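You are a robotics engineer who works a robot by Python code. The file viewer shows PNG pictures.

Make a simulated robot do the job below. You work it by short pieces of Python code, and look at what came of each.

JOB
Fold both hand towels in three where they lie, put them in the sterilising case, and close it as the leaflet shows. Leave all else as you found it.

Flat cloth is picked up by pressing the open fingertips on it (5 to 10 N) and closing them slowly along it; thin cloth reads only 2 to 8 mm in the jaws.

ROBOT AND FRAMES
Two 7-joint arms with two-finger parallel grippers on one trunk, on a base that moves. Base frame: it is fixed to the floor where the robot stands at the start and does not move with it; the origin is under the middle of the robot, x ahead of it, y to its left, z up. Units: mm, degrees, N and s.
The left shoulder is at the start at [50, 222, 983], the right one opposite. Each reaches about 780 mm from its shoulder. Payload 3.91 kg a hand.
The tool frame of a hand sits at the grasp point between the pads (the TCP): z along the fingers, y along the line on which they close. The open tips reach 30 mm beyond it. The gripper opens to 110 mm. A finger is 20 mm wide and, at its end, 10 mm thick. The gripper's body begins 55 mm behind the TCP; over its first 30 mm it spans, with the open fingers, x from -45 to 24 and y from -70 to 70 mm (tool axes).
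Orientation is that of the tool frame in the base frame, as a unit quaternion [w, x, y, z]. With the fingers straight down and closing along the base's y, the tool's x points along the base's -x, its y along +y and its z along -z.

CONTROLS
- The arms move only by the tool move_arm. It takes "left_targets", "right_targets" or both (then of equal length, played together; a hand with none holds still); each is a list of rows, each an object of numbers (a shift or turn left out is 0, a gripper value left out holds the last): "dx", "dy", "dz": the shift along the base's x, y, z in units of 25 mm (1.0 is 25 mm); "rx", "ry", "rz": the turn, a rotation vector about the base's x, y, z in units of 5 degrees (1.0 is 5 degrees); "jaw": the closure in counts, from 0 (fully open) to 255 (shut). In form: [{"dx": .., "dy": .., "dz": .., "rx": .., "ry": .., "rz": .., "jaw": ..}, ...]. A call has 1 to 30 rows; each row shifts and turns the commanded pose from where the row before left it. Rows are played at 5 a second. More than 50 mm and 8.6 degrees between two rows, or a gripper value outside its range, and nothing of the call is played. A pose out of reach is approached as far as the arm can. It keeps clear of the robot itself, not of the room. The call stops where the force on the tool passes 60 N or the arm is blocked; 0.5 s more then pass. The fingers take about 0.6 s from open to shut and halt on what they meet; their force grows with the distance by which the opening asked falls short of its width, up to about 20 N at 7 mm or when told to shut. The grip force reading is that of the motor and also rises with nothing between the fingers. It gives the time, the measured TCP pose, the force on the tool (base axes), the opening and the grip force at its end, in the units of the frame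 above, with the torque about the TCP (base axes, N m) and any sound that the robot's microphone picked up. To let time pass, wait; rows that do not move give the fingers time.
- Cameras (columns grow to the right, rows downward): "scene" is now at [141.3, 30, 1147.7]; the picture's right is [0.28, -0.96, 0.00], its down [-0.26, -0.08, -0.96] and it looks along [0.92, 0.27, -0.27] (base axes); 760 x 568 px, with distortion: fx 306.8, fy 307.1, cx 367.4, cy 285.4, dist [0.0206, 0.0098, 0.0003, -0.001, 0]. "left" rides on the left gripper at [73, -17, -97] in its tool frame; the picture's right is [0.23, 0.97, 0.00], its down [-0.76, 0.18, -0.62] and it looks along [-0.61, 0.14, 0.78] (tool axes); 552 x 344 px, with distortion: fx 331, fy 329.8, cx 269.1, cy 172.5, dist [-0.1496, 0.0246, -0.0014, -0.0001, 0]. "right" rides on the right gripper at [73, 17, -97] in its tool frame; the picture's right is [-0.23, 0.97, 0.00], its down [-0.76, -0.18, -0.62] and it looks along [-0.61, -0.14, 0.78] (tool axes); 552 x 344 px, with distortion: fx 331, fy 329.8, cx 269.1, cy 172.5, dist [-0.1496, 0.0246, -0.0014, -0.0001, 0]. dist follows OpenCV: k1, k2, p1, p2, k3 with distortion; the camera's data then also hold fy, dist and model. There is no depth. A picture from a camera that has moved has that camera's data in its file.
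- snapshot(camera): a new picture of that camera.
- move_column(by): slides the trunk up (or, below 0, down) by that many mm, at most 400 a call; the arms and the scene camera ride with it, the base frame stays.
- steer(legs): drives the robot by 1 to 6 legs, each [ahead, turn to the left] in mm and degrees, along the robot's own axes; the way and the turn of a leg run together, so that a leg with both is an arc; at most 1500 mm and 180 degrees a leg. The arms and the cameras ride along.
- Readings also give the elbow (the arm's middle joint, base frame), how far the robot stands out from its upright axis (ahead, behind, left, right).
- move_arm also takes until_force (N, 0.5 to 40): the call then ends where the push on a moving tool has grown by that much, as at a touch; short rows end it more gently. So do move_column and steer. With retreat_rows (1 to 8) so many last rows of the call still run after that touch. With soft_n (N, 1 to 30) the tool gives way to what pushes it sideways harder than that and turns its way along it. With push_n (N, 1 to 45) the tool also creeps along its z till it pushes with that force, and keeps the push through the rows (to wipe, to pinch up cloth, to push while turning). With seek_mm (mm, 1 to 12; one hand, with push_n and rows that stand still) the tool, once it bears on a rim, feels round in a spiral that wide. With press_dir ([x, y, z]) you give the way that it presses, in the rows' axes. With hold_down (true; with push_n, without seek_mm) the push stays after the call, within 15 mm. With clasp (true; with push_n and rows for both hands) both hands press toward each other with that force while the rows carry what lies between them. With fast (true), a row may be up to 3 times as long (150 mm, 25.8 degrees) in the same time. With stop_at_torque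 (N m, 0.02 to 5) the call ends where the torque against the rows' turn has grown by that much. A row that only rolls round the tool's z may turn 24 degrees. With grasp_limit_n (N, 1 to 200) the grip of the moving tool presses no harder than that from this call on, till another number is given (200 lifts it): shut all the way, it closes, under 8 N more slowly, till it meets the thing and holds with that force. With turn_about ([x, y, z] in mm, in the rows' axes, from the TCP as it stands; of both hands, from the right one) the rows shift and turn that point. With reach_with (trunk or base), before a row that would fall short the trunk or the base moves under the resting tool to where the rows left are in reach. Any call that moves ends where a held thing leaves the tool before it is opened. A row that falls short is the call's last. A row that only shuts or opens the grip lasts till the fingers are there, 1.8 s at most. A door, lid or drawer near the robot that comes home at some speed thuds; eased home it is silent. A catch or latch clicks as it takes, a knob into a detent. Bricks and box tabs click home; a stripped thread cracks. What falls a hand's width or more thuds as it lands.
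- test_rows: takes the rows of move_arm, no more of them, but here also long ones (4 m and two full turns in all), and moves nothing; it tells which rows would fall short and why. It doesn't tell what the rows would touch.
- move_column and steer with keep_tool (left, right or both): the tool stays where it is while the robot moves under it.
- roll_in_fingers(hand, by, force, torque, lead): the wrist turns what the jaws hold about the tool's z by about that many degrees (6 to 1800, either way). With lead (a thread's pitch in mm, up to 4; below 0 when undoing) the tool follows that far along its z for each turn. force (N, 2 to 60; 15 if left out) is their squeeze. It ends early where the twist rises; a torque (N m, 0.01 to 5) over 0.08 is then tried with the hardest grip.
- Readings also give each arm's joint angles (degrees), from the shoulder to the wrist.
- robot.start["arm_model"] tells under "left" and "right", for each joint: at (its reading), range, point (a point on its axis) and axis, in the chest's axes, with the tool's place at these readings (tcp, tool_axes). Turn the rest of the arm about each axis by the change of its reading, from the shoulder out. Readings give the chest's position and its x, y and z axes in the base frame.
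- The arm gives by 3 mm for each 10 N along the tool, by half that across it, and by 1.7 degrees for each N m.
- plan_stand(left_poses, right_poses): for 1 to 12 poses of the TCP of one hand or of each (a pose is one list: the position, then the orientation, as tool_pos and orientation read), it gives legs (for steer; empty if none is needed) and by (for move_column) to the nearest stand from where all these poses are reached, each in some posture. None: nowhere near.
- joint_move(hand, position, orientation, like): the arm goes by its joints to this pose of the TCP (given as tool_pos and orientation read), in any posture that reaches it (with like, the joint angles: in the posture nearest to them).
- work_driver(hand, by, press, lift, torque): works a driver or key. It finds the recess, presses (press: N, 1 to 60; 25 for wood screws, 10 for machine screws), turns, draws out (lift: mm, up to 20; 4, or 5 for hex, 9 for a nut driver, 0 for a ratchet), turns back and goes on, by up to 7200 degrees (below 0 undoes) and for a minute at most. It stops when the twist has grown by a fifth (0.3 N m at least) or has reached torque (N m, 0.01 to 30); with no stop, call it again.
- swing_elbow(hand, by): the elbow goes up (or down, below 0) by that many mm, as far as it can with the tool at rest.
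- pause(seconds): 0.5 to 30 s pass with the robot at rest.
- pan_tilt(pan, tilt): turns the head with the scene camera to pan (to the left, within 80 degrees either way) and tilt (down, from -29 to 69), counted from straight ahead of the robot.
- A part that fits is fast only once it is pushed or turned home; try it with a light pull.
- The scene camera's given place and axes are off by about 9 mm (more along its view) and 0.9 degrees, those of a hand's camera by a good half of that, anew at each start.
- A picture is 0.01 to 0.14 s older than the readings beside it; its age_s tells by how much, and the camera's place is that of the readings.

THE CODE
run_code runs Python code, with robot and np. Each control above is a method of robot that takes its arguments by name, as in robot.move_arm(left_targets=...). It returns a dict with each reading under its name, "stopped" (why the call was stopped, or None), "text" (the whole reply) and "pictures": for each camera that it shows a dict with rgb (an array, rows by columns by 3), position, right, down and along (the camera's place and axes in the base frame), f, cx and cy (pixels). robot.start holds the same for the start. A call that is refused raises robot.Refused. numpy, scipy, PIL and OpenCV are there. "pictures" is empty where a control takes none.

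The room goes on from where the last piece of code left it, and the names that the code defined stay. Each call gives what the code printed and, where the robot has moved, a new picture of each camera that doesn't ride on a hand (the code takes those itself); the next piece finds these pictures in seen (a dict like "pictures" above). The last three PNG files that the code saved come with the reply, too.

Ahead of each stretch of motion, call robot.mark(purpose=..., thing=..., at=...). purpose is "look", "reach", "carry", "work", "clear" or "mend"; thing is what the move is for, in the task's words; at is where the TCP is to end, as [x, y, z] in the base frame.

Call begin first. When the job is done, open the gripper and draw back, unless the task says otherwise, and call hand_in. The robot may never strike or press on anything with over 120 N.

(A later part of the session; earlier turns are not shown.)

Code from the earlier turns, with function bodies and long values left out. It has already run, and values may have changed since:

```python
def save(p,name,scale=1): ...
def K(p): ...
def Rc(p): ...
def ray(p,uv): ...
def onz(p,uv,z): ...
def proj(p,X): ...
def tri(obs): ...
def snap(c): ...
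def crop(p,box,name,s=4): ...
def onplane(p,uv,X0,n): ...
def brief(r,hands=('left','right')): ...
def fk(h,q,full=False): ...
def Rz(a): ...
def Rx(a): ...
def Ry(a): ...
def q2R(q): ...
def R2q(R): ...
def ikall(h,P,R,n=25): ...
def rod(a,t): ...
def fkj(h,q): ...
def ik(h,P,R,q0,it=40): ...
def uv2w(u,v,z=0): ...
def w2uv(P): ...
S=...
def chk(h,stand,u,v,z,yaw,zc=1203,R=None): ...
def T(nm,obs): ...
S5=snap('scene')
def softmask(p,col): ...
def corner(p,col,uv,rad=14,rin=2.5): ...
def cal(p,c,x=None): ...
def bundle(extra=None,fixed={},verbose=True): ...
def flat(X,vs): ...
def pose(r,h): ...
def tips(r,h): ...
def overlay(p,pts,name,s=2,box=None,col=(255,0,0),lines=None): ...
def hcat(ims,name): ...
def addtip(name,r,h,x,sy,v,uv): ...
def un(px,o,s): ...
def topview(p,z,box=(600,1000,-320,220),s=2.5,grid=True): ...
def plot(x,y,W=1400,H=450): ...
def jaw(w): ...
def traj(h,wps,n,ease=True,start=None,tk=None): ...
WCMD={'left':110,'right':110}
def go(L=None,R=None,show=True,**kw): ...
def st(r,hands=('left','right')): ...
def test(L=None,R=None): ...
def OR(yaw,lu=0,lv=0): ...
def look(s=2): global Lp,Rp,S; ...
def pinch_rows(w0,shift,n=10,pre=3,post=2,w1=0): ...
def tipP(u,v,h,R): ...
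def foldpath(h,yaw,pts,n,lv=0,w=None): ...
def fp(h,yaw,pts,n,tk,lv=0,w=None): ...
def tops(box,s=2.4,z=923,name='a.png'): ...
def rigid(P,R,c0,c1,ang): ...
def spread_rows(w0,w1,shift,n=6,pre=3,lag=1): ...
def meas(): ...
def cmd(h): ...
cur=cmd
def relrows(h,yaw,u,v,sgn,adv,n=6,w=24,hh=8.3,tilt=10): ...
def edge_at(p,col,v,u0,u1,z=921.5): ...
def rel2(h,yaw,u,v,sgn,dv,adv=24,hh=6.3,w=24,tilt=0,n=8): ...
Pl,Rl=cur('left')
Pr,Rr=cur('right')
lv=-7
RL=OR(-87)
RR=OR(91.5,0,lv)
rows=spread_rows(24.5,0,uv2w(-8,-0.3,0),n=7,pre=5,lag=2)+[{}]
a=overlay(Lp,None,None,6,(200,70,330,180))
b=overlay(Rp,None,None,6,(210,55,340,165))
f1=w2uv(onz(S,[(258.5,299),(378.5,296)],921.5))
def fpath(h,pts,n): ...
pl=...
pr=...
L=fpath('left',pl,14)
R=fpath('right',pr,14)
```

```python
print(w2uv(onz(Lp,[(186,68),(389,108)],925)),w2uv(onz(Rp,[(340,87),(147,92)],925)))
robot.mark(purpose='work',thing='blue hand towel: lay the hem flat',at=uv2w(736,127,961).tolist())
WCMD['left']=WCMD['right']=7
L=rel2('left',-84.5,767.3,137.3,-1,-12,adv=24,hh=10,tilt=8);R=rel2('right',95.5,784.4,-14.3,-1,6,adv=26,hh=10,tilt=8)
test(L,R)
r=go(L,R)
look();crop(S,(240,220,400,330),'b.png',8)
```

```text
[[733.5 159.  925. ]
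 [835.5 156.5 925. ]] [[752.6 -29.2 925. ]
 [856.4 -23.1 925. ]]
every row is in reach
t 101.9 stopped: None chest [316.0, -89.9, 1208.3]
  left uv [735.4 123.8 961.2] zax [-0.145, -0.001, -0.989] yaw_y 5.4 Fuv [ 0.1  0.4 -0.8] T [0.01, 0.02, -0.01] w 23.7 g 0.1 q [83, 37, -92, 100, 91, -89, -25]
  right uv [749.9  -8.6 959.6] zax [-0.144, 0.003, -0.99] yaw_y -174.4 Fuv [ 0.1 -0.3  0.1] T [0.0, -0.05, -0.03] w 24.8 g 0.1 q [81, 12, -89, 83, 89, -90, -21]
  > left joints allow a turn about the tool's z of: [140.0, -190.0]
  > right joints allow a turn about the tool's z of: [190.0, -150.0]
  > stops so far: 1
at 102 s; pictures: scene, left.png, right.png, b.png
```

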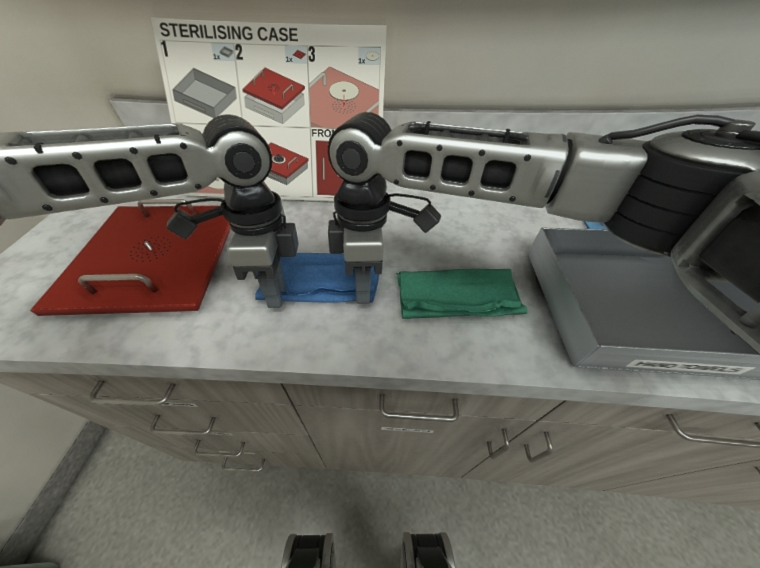

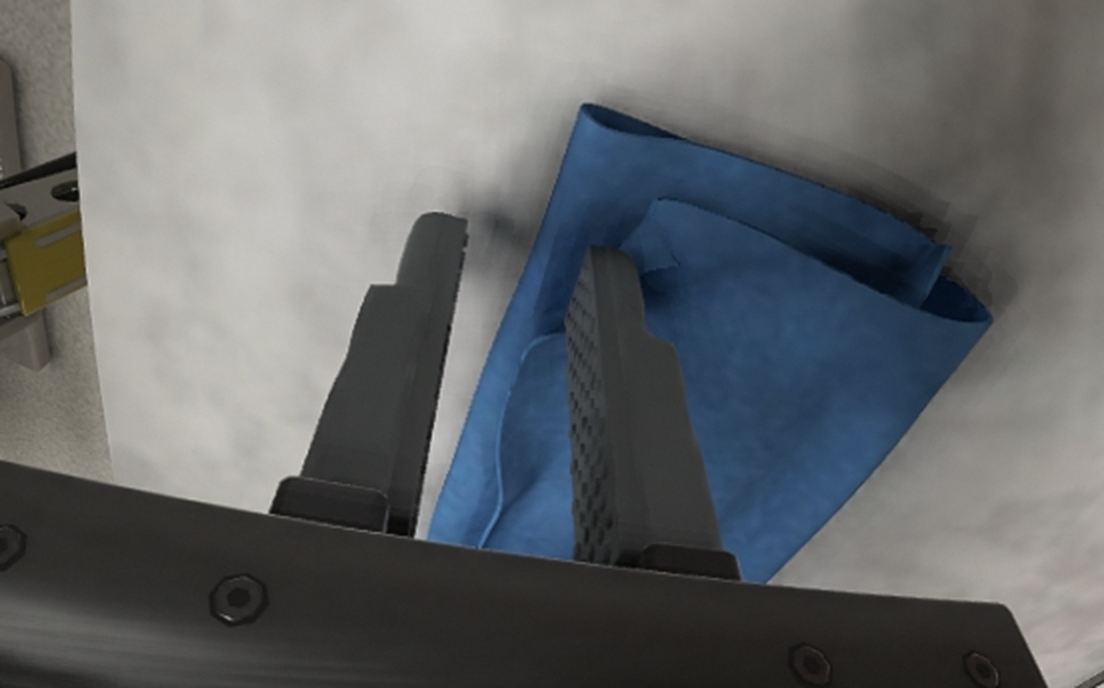

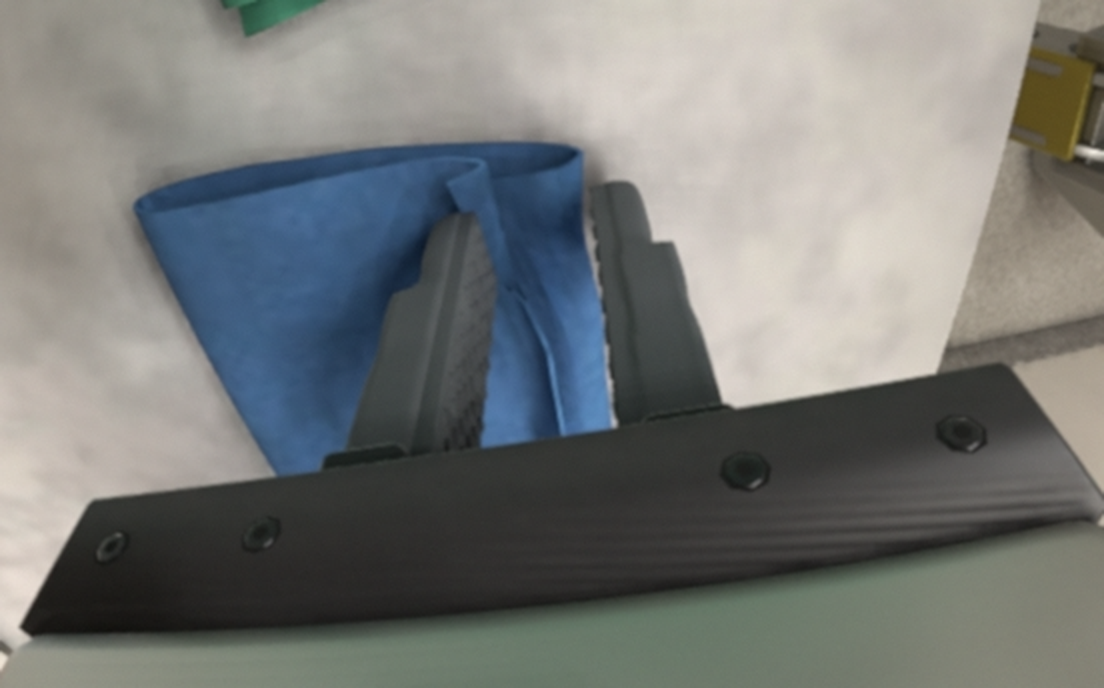

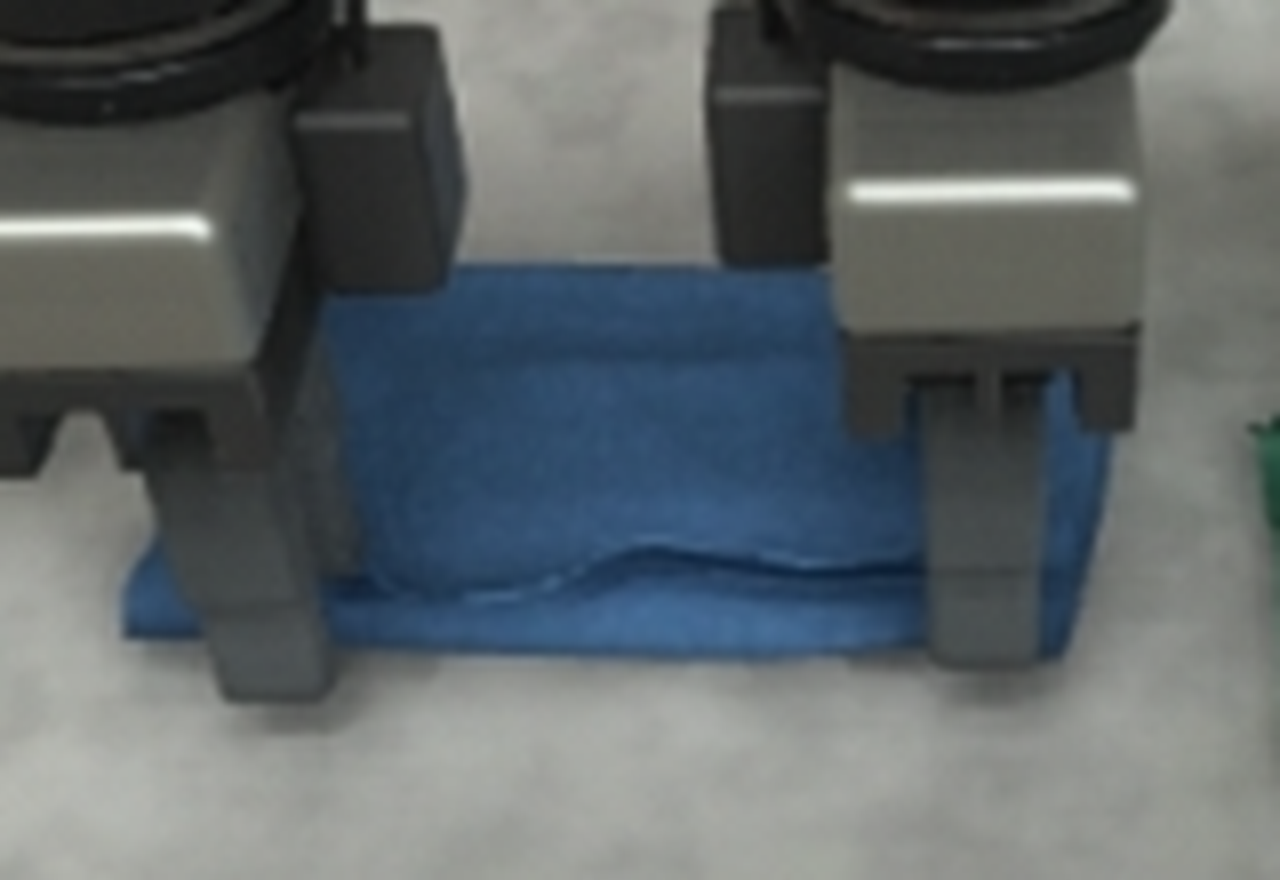

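```python
Pl,Rl=cur('left');Pr,Rr=cur('right')
RR=OR(0);RL=OR(-90)
robot.mark(purpose='reach',thing='folded blue hand towel',at=uv2w(788,5,985).tolist())
L=traj('left',[(Pl+uv2w(0,5,25),Rl,24),(uv2w(715,300,1070),RL,50)],16,tk=[.15,1])
R=traj('right',[(Pr+uv2w(0,0,25),Rr,25),(uv2w(788,5,990),RR,38)],16,tk=[.18,1])
test(L,R)
r=go(L,R)
look();crop(S,(240,220,560,340),'b.png',4.5)
```

```text
every row is in reach
Traceback (most recent call last):
  File "code58", line 8, in <module>
    r=go(L,R)
  File "code20", line 36, in go
    r=robot.move_arm(**a,**kw);LAST['r']=r
Refused: row 7 steps farther than a row can; nothing moved
at 102 s; pictures: scene
```

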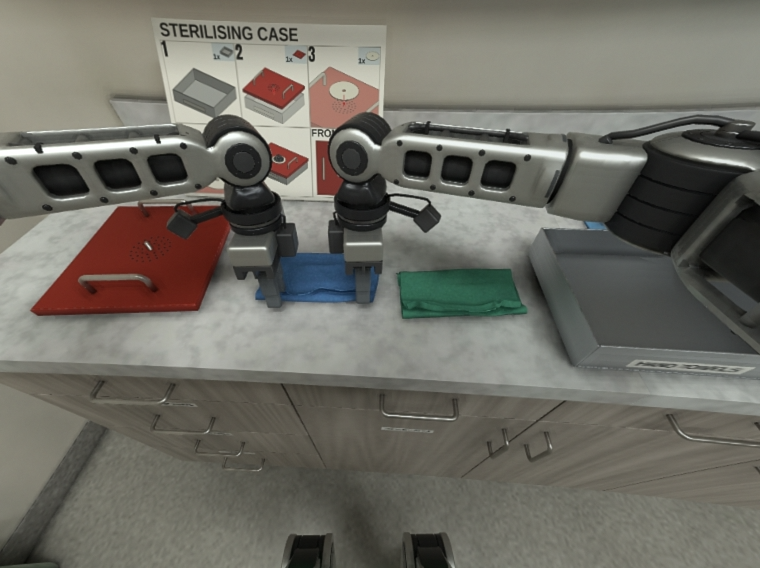

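```python
L=traj('left',[(Pl+uv2w(0,5,25),Rl,24),(uv2w(715,300,1070),RL,50)],19,tk=[.15,1])
R=traj('right',[(Pr+uv2w(0,0,25),Rr,25),(uv2w(788,5,990),RR,38)],19,tk=[.17,1])
r=go(L,R)
look();crop(S,(240,220,560,340),'b.png',4.5)
```

```text
t 106.2 stopped: None chest [316.1, -90.0, 1208.2]
  left uv [ 715.6  300.  1070.1] zax [0.003, 0.003, -1.0] yaw_y 0.2 Fuv [-0.3 -0.5  0.5] T [0.0, 0.01, 0.02] w 49.6 g 0.1 q [94, 68, -85, 109, 94, -98, -52]
  right uv [787.6   4.  990.6] zax [-0.004, -0.006, -1.0] yaw_y 89.6 Fuv [-0.1  0.8  0. ] T [-0.01, 0.01, -0.02] w 37.3 g 0.2 q [85, 8, -88, 78, 85, -90, 74]
  > left joints allow a turn about the tool's z of: [120.0, -220.0]
  > right joints allow a turn about the tool's z of: [100.0, -240.0]
  > stops so far: 1
at 106 s; pictures: scene, left.png, right.png, b.png
```

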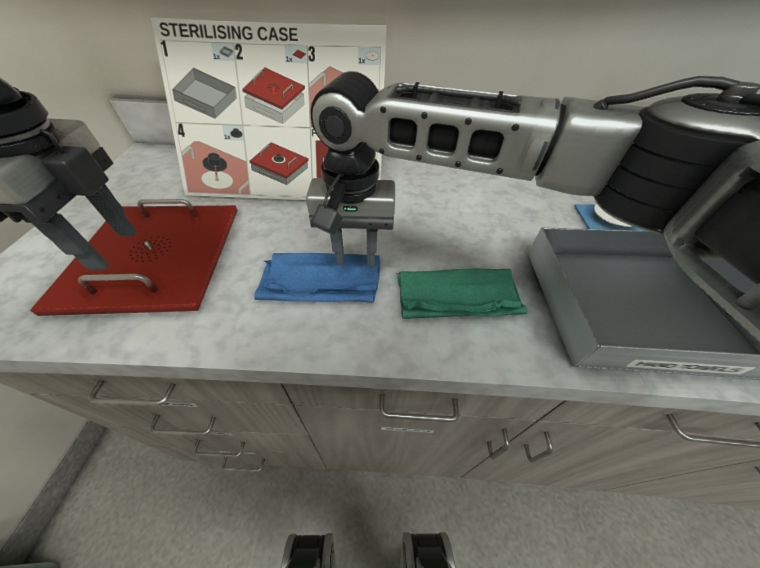

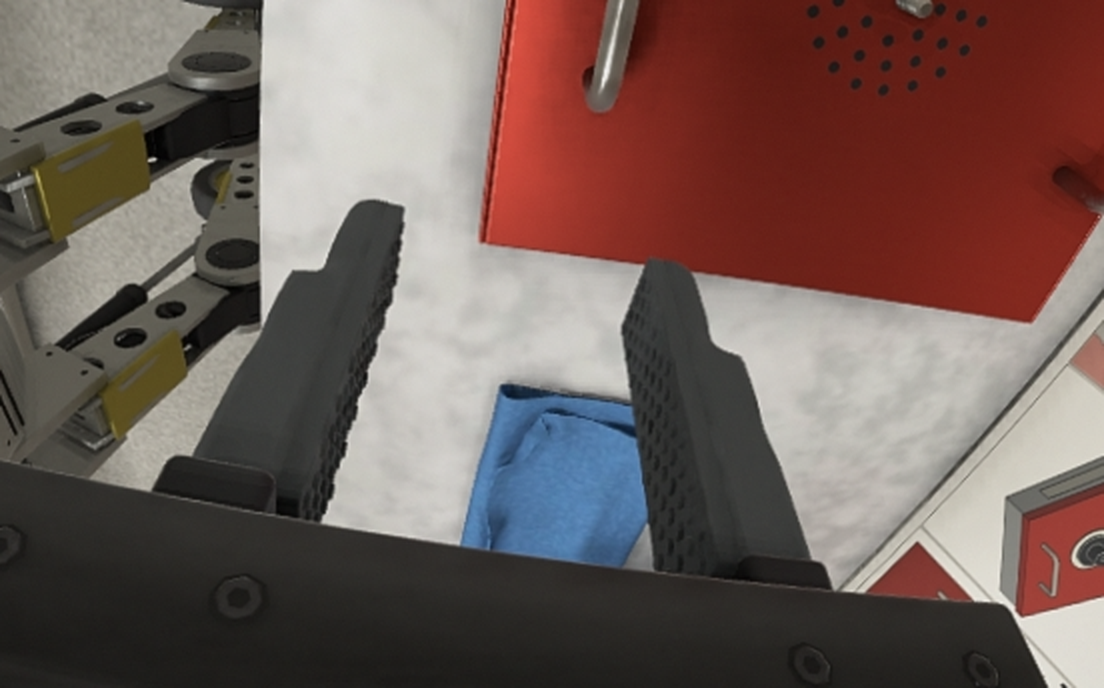

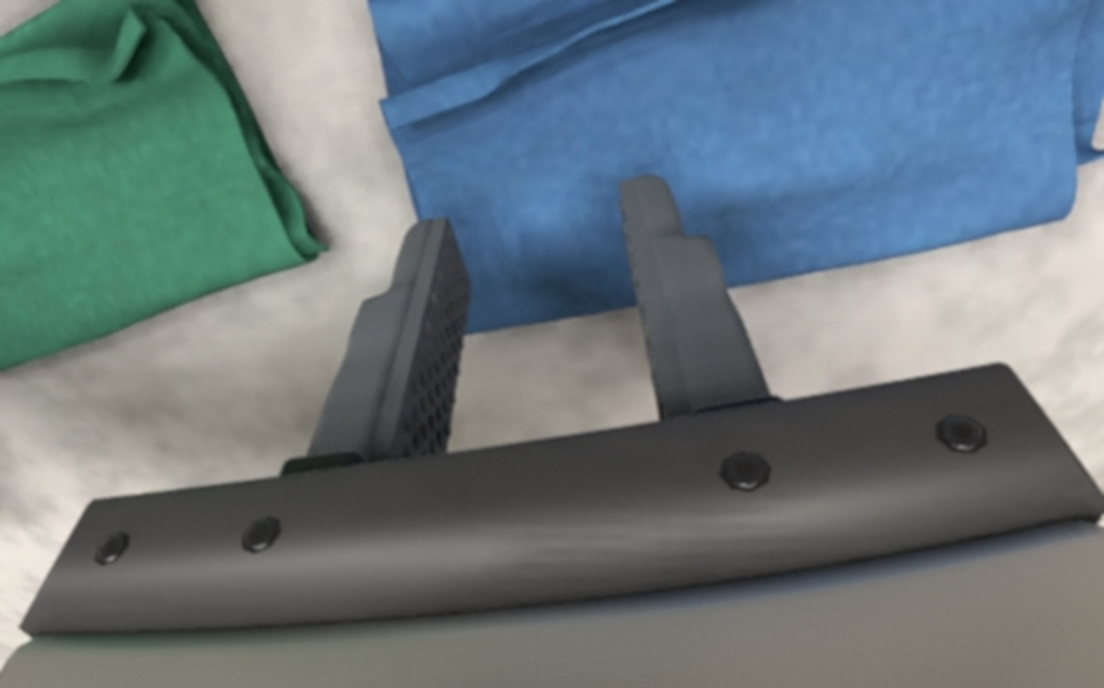

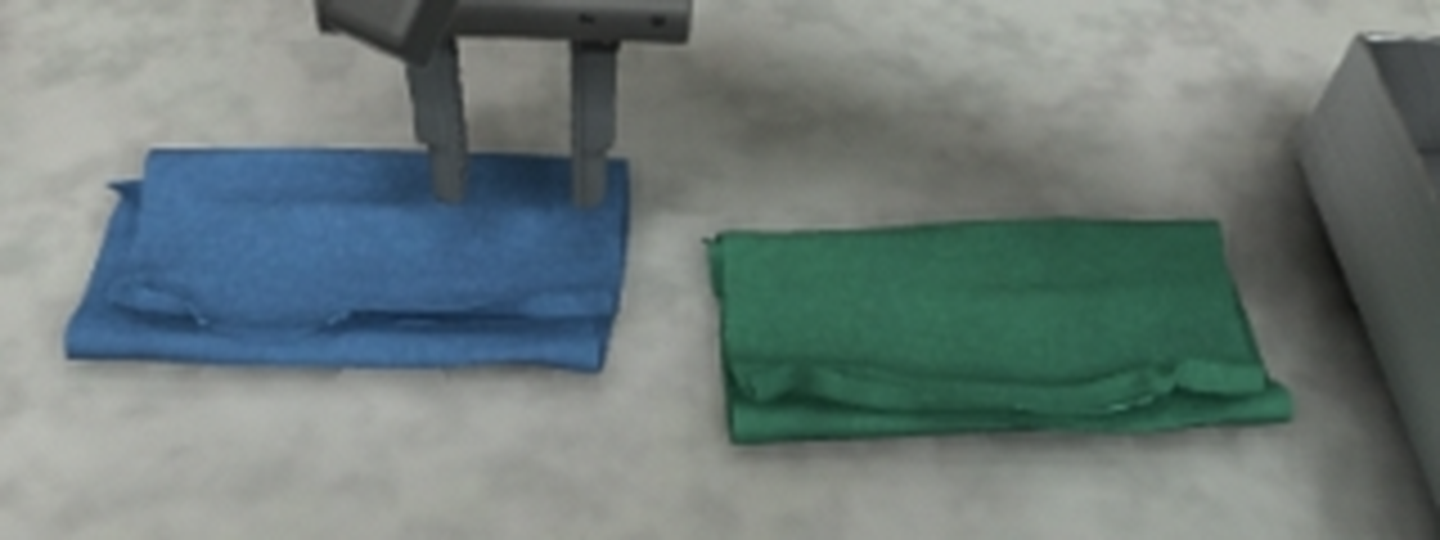

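```python
S7,L7,R7=S,Lp,Rp
topview(S,925,box=(680,880,-290,190),s=3.2).save('t.png')
topview(Rp,925,box=(680,880,-150,190),s=4).save('u.png')
p=cal(S5,'scene')
topview(p,981,box=(620,900,-580,-270),s=3.5).save('v.png')
```

```text
at 106 s; pictures: t.png, u.png, v.png
```

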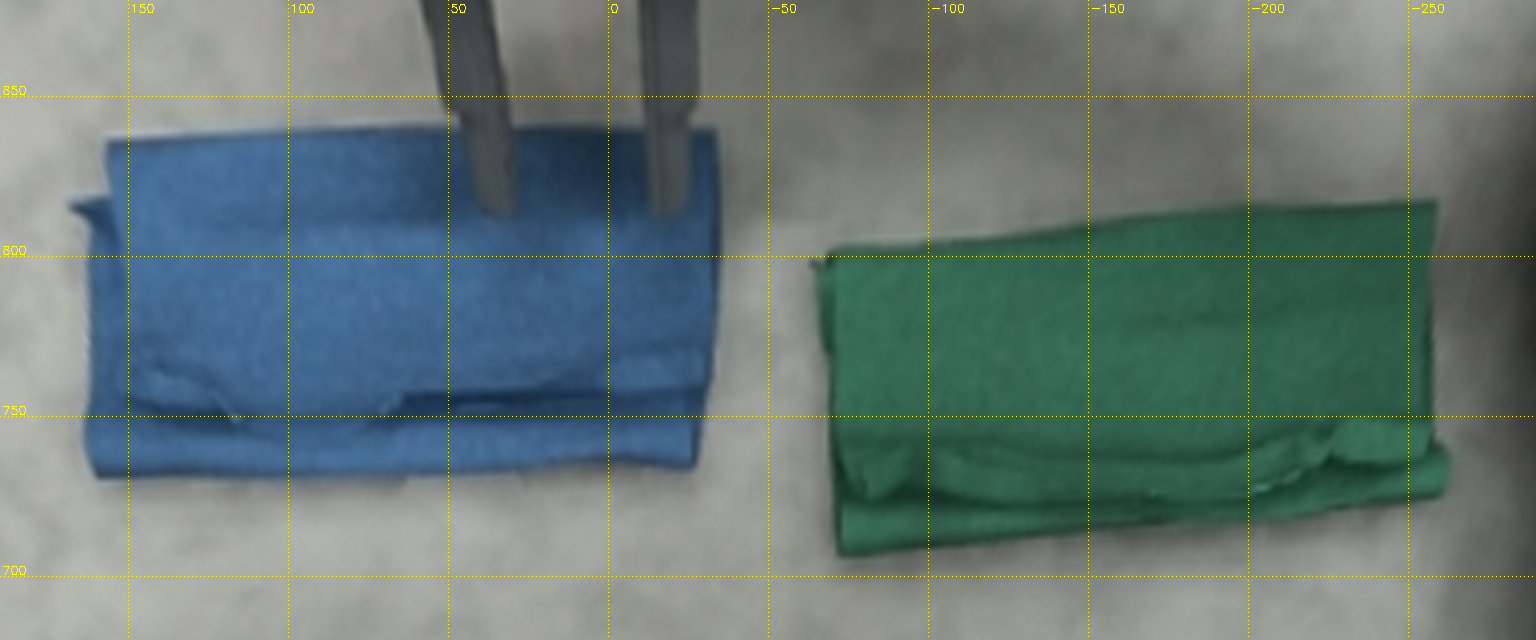

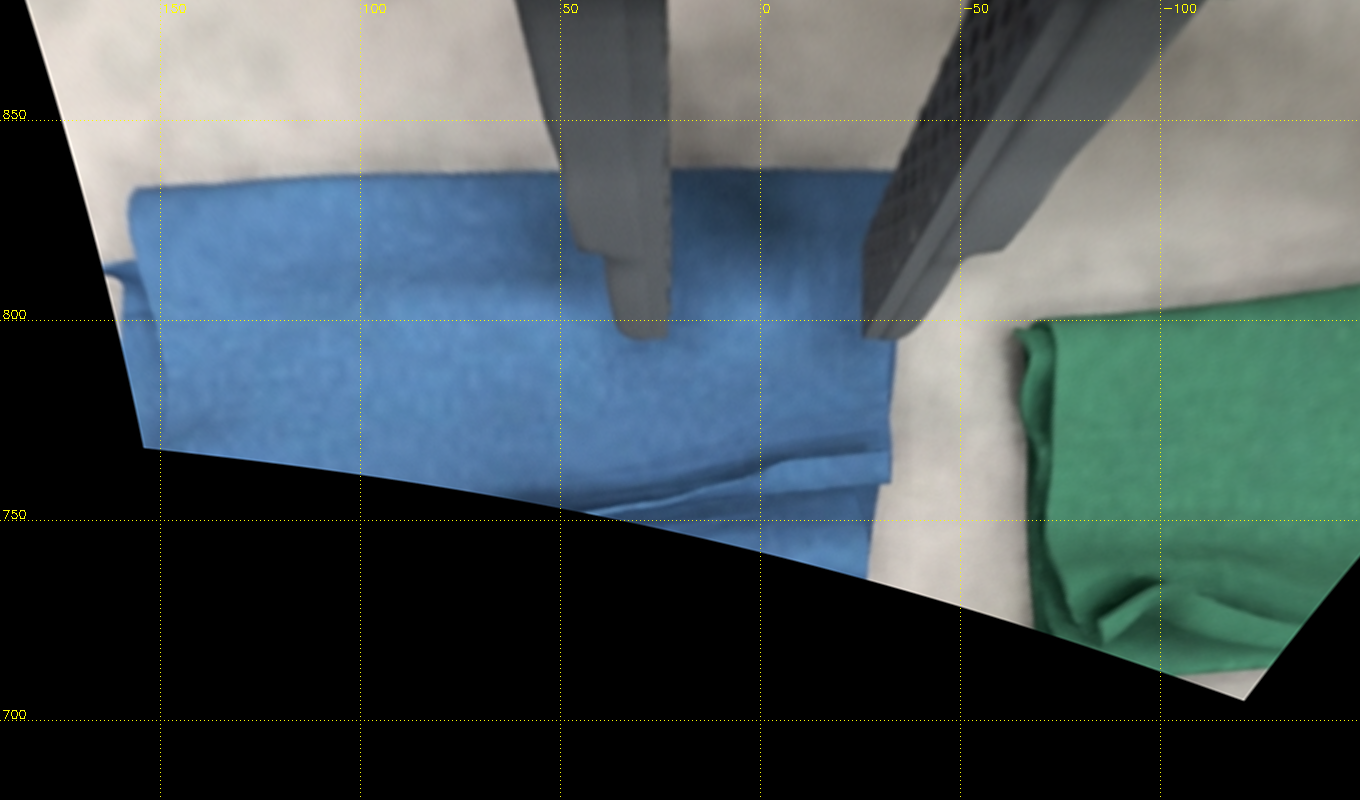

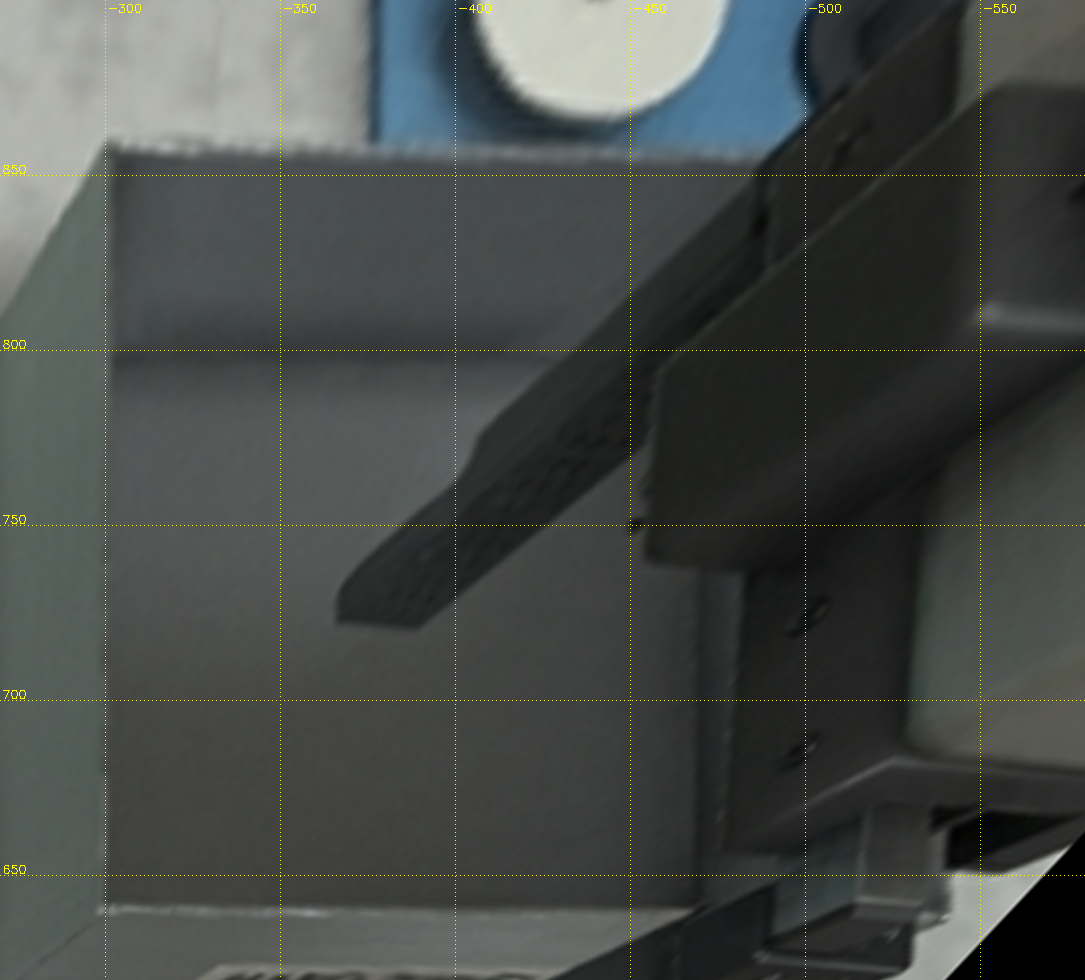

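```python
robot.mark(purpose='reach',thing='folded blue hand towel',at=uv2w(786,4,952).tolist())
r=go(None,traj('right',[(uv2w(786,4,955),RR)],5))
rows=spread_rows(37.5,0,(0,0,0),n=10,pre=5,lag=0)+[{}]*2
r=go(None,rows,push_n=8)
look()
```

```text
t 107.6 stopped: None chest [316.0, -89.9, 1208.2]
  right uv [786.3   5.2 955. ] zax [0.006, 0.002, -1.0] yaw_y 90.3 Fuv [ 0.2  0.3 -0.4] T [0.0, -0.01, 0.05] w 37.3 g 0.0 q [81, 8, -90, 78, 82, -87, 73]
  > right joints allow a turn about the tool's z of: [100.0, -240.0]
  > stops so far: 1
t 112.8 stopped: None chest [315.5, -90.0, 1208.2]
  right uv [787.    5.  951.6] zax [0.008, 0.003, -1.0] yaw_y 90.0 Fuv [ 0.7 -1.5  8.1] T [-0.05, -0.03, 0.02] w 3.9 g 19.8 q [81, 8, -90, 78, 81, -87, 73]
  > left_mean force: [-0.09, -0.05, 0.01]
  > right_mean force: [-0.18, -0.4, 7.67]
  > right joints allow a turn about the tool's z of: [100.0, -240.0]
  > stops so far: 1
at 113 s; pictures: scene, left.png, right.png
```

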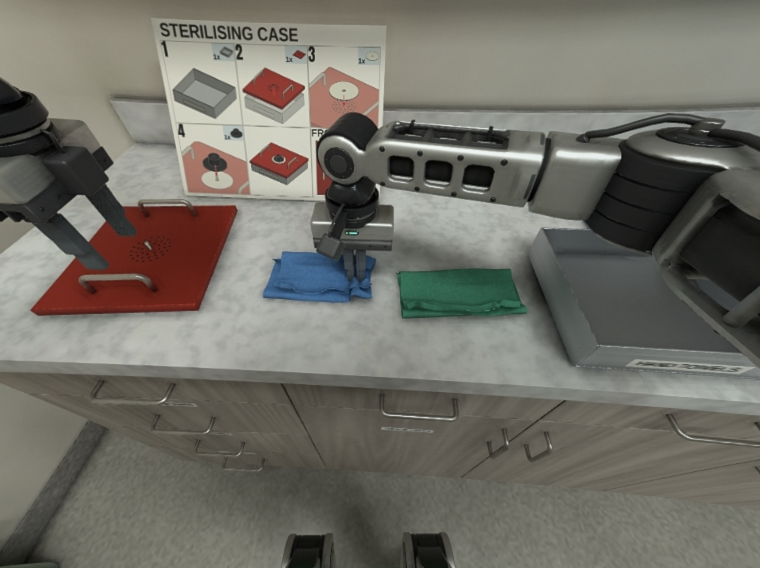

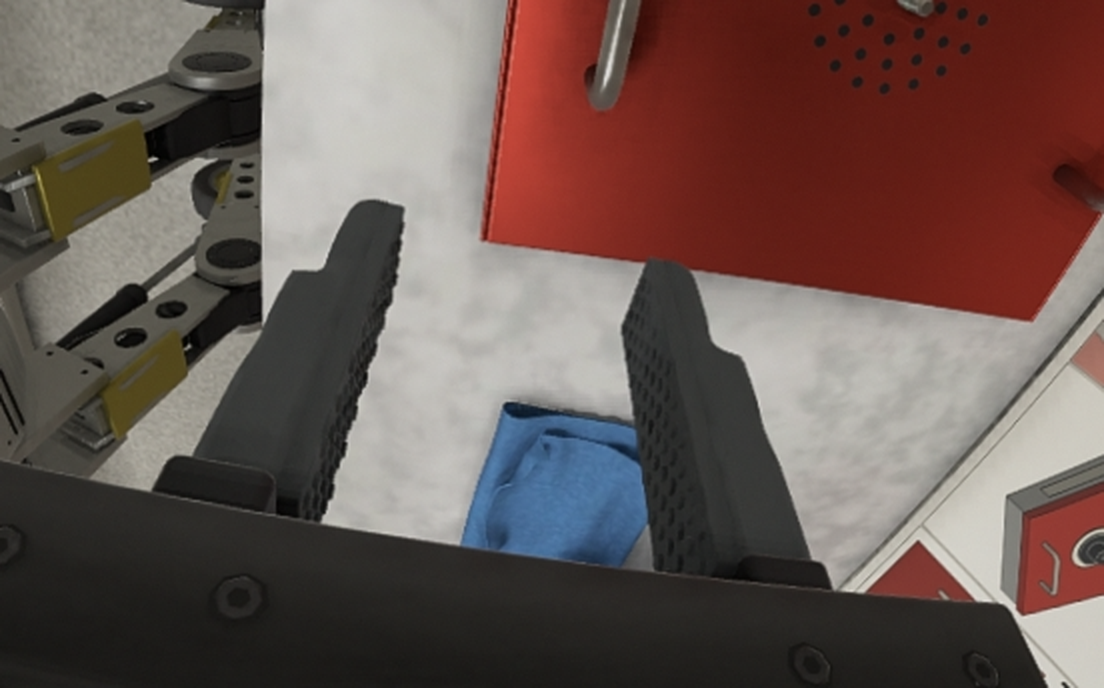

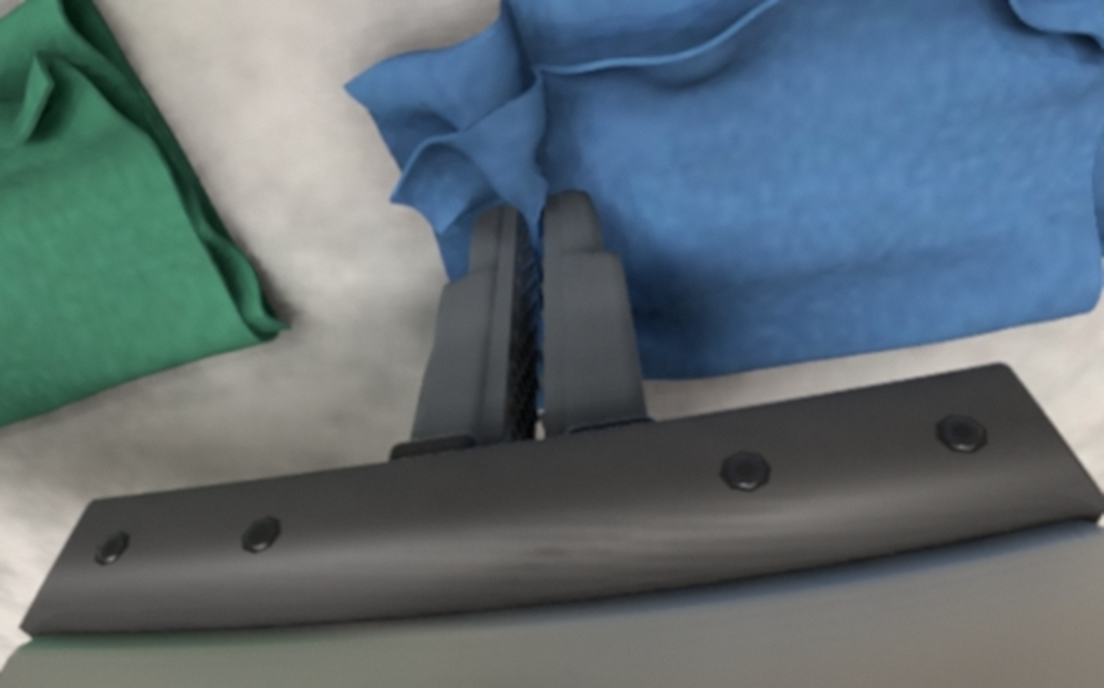

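```python
robot.mark(purpose='carry',thing='folded blue hand towel',at=uv2w(790,-479,958).tolist())
r=go(None,traj('right',[(uv2w(787,12,1025),RR)],7))
look();crop(S,(240,180,420,330),'b.png',7)
```

```text
t 114.6 stopped: None chest [316.0, -89.9, 1208.2]
  right uv [ 789.1    9.6 1024.6] zax [-0.004, 0.002, -1.0] yaw_y 90.1 Fuv [ 0.1 -0.1  0. ] T [-0.02, -0.01, 0.01] w 3.9 g 19.9 q [87, 7, -84, 77, 86, -94, 73]
  > right joints allow a turn about the tool's z of: [100.0, -240.0]
  > stops so far: 1
at 115 s; pictures: scene, left.png, right.png, b.png
```

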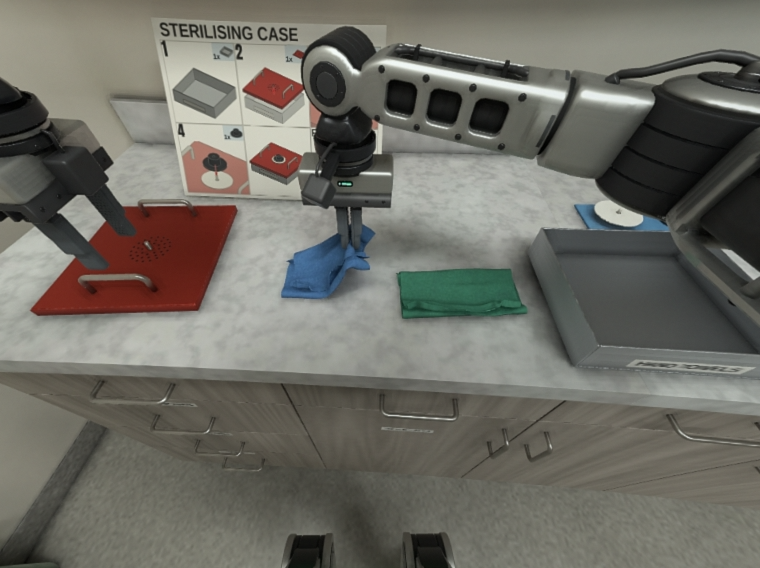

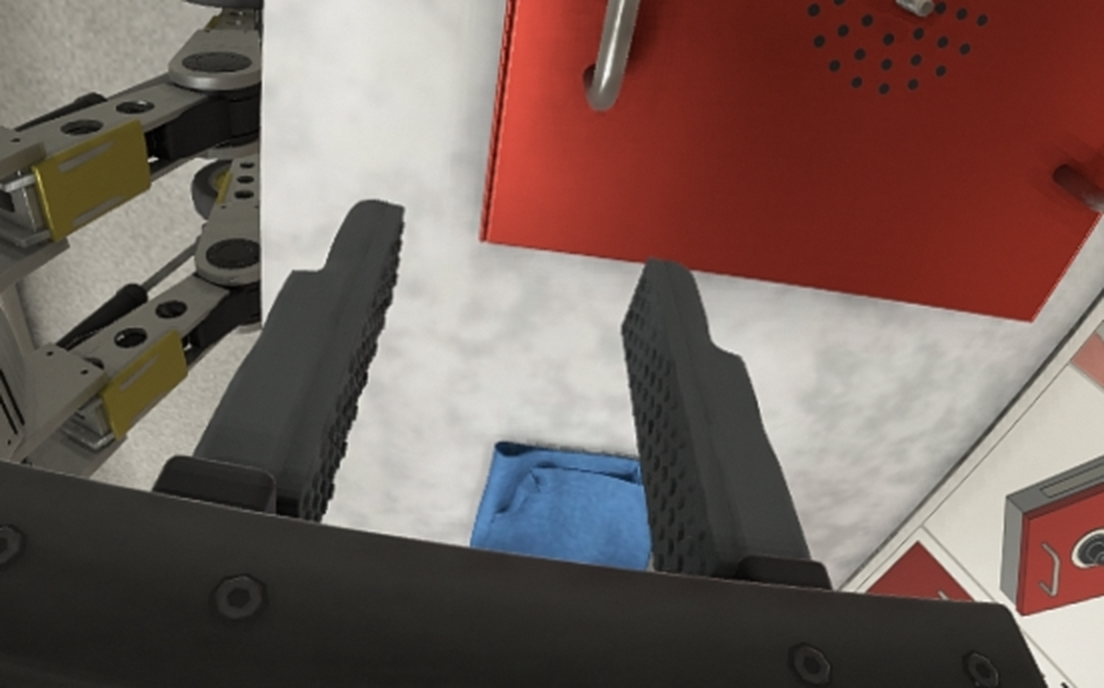

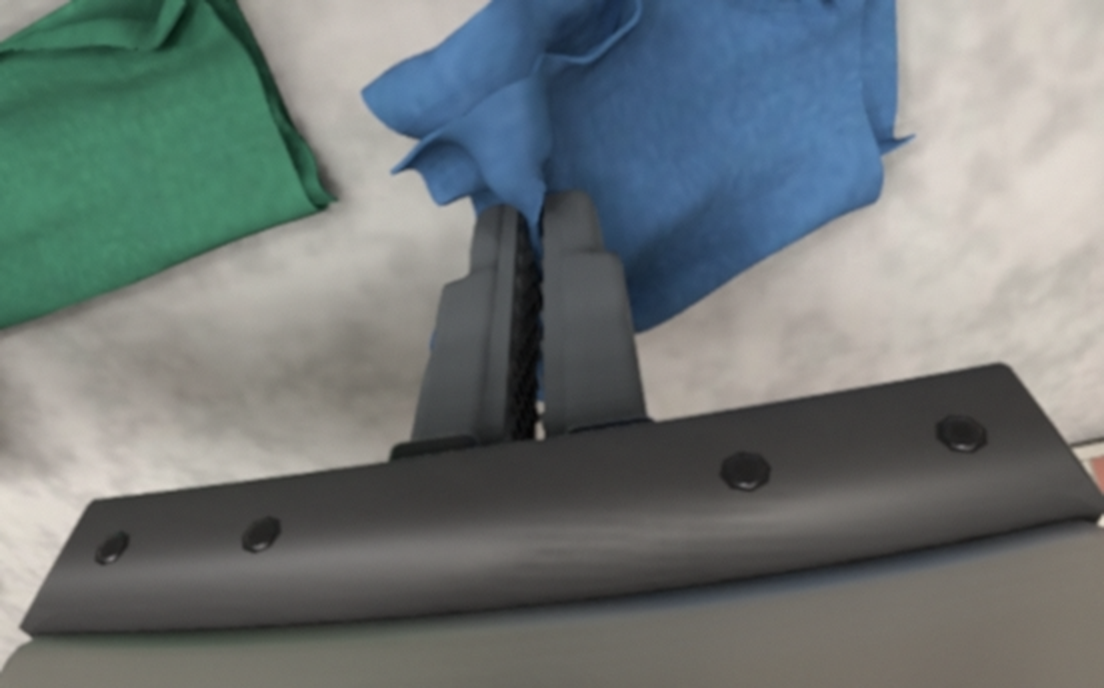

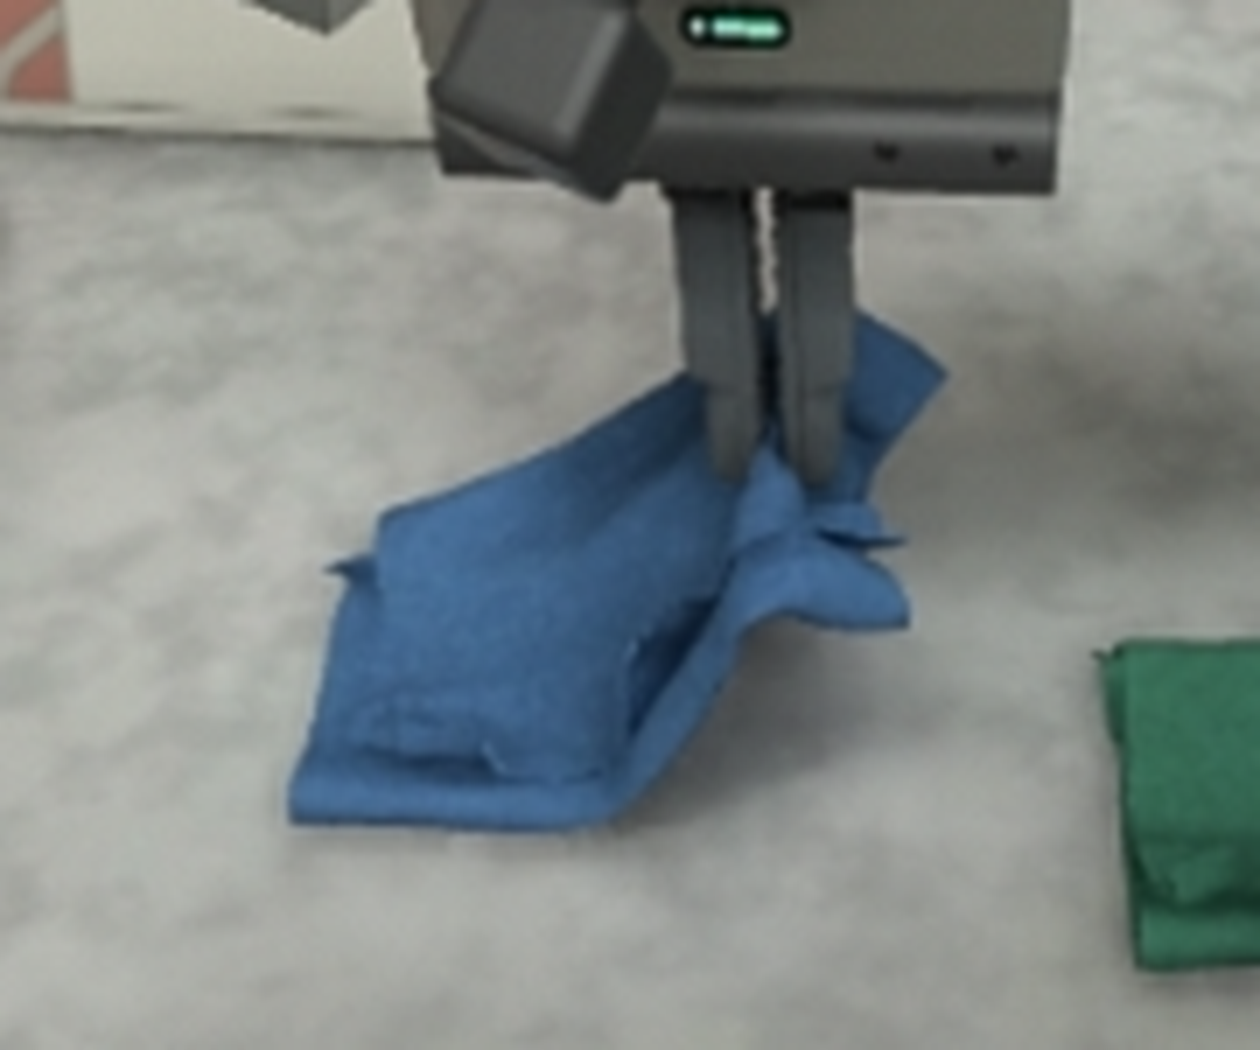

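```python
R=traj('right',[(uv2w(789,14,1095),RR),(uv2w(790,-25,1155),RR),(uv2w(792,-160,1188),RR),(uv2w(793,-345,1186),RR)],22)
test(None,R)
r=go(None,R)
look();crop(S,(480,100,760,380),'b.png',4)
```

```text
every row is in reach
t 119.5 stopped: None chest [316.0, -89.8, 1208.0]
  right uv [ 791.4 -342.3 1187.3] zax [-0.002, -0.002, -1.0] yaw_y 90.0 Fuv [ 0.7 -0.2 -0.6] T [-0.01, 0.01, 0.02] w 3.9 g 20.2 q [114, 58, -91, 90, 103, -109, 37]
  > right joints allow a turn about the tool's z of: [130.0, -210.0]
  > stops so far: 1
at 120 s; pictures: scene, left.png, right.png, b.png
```

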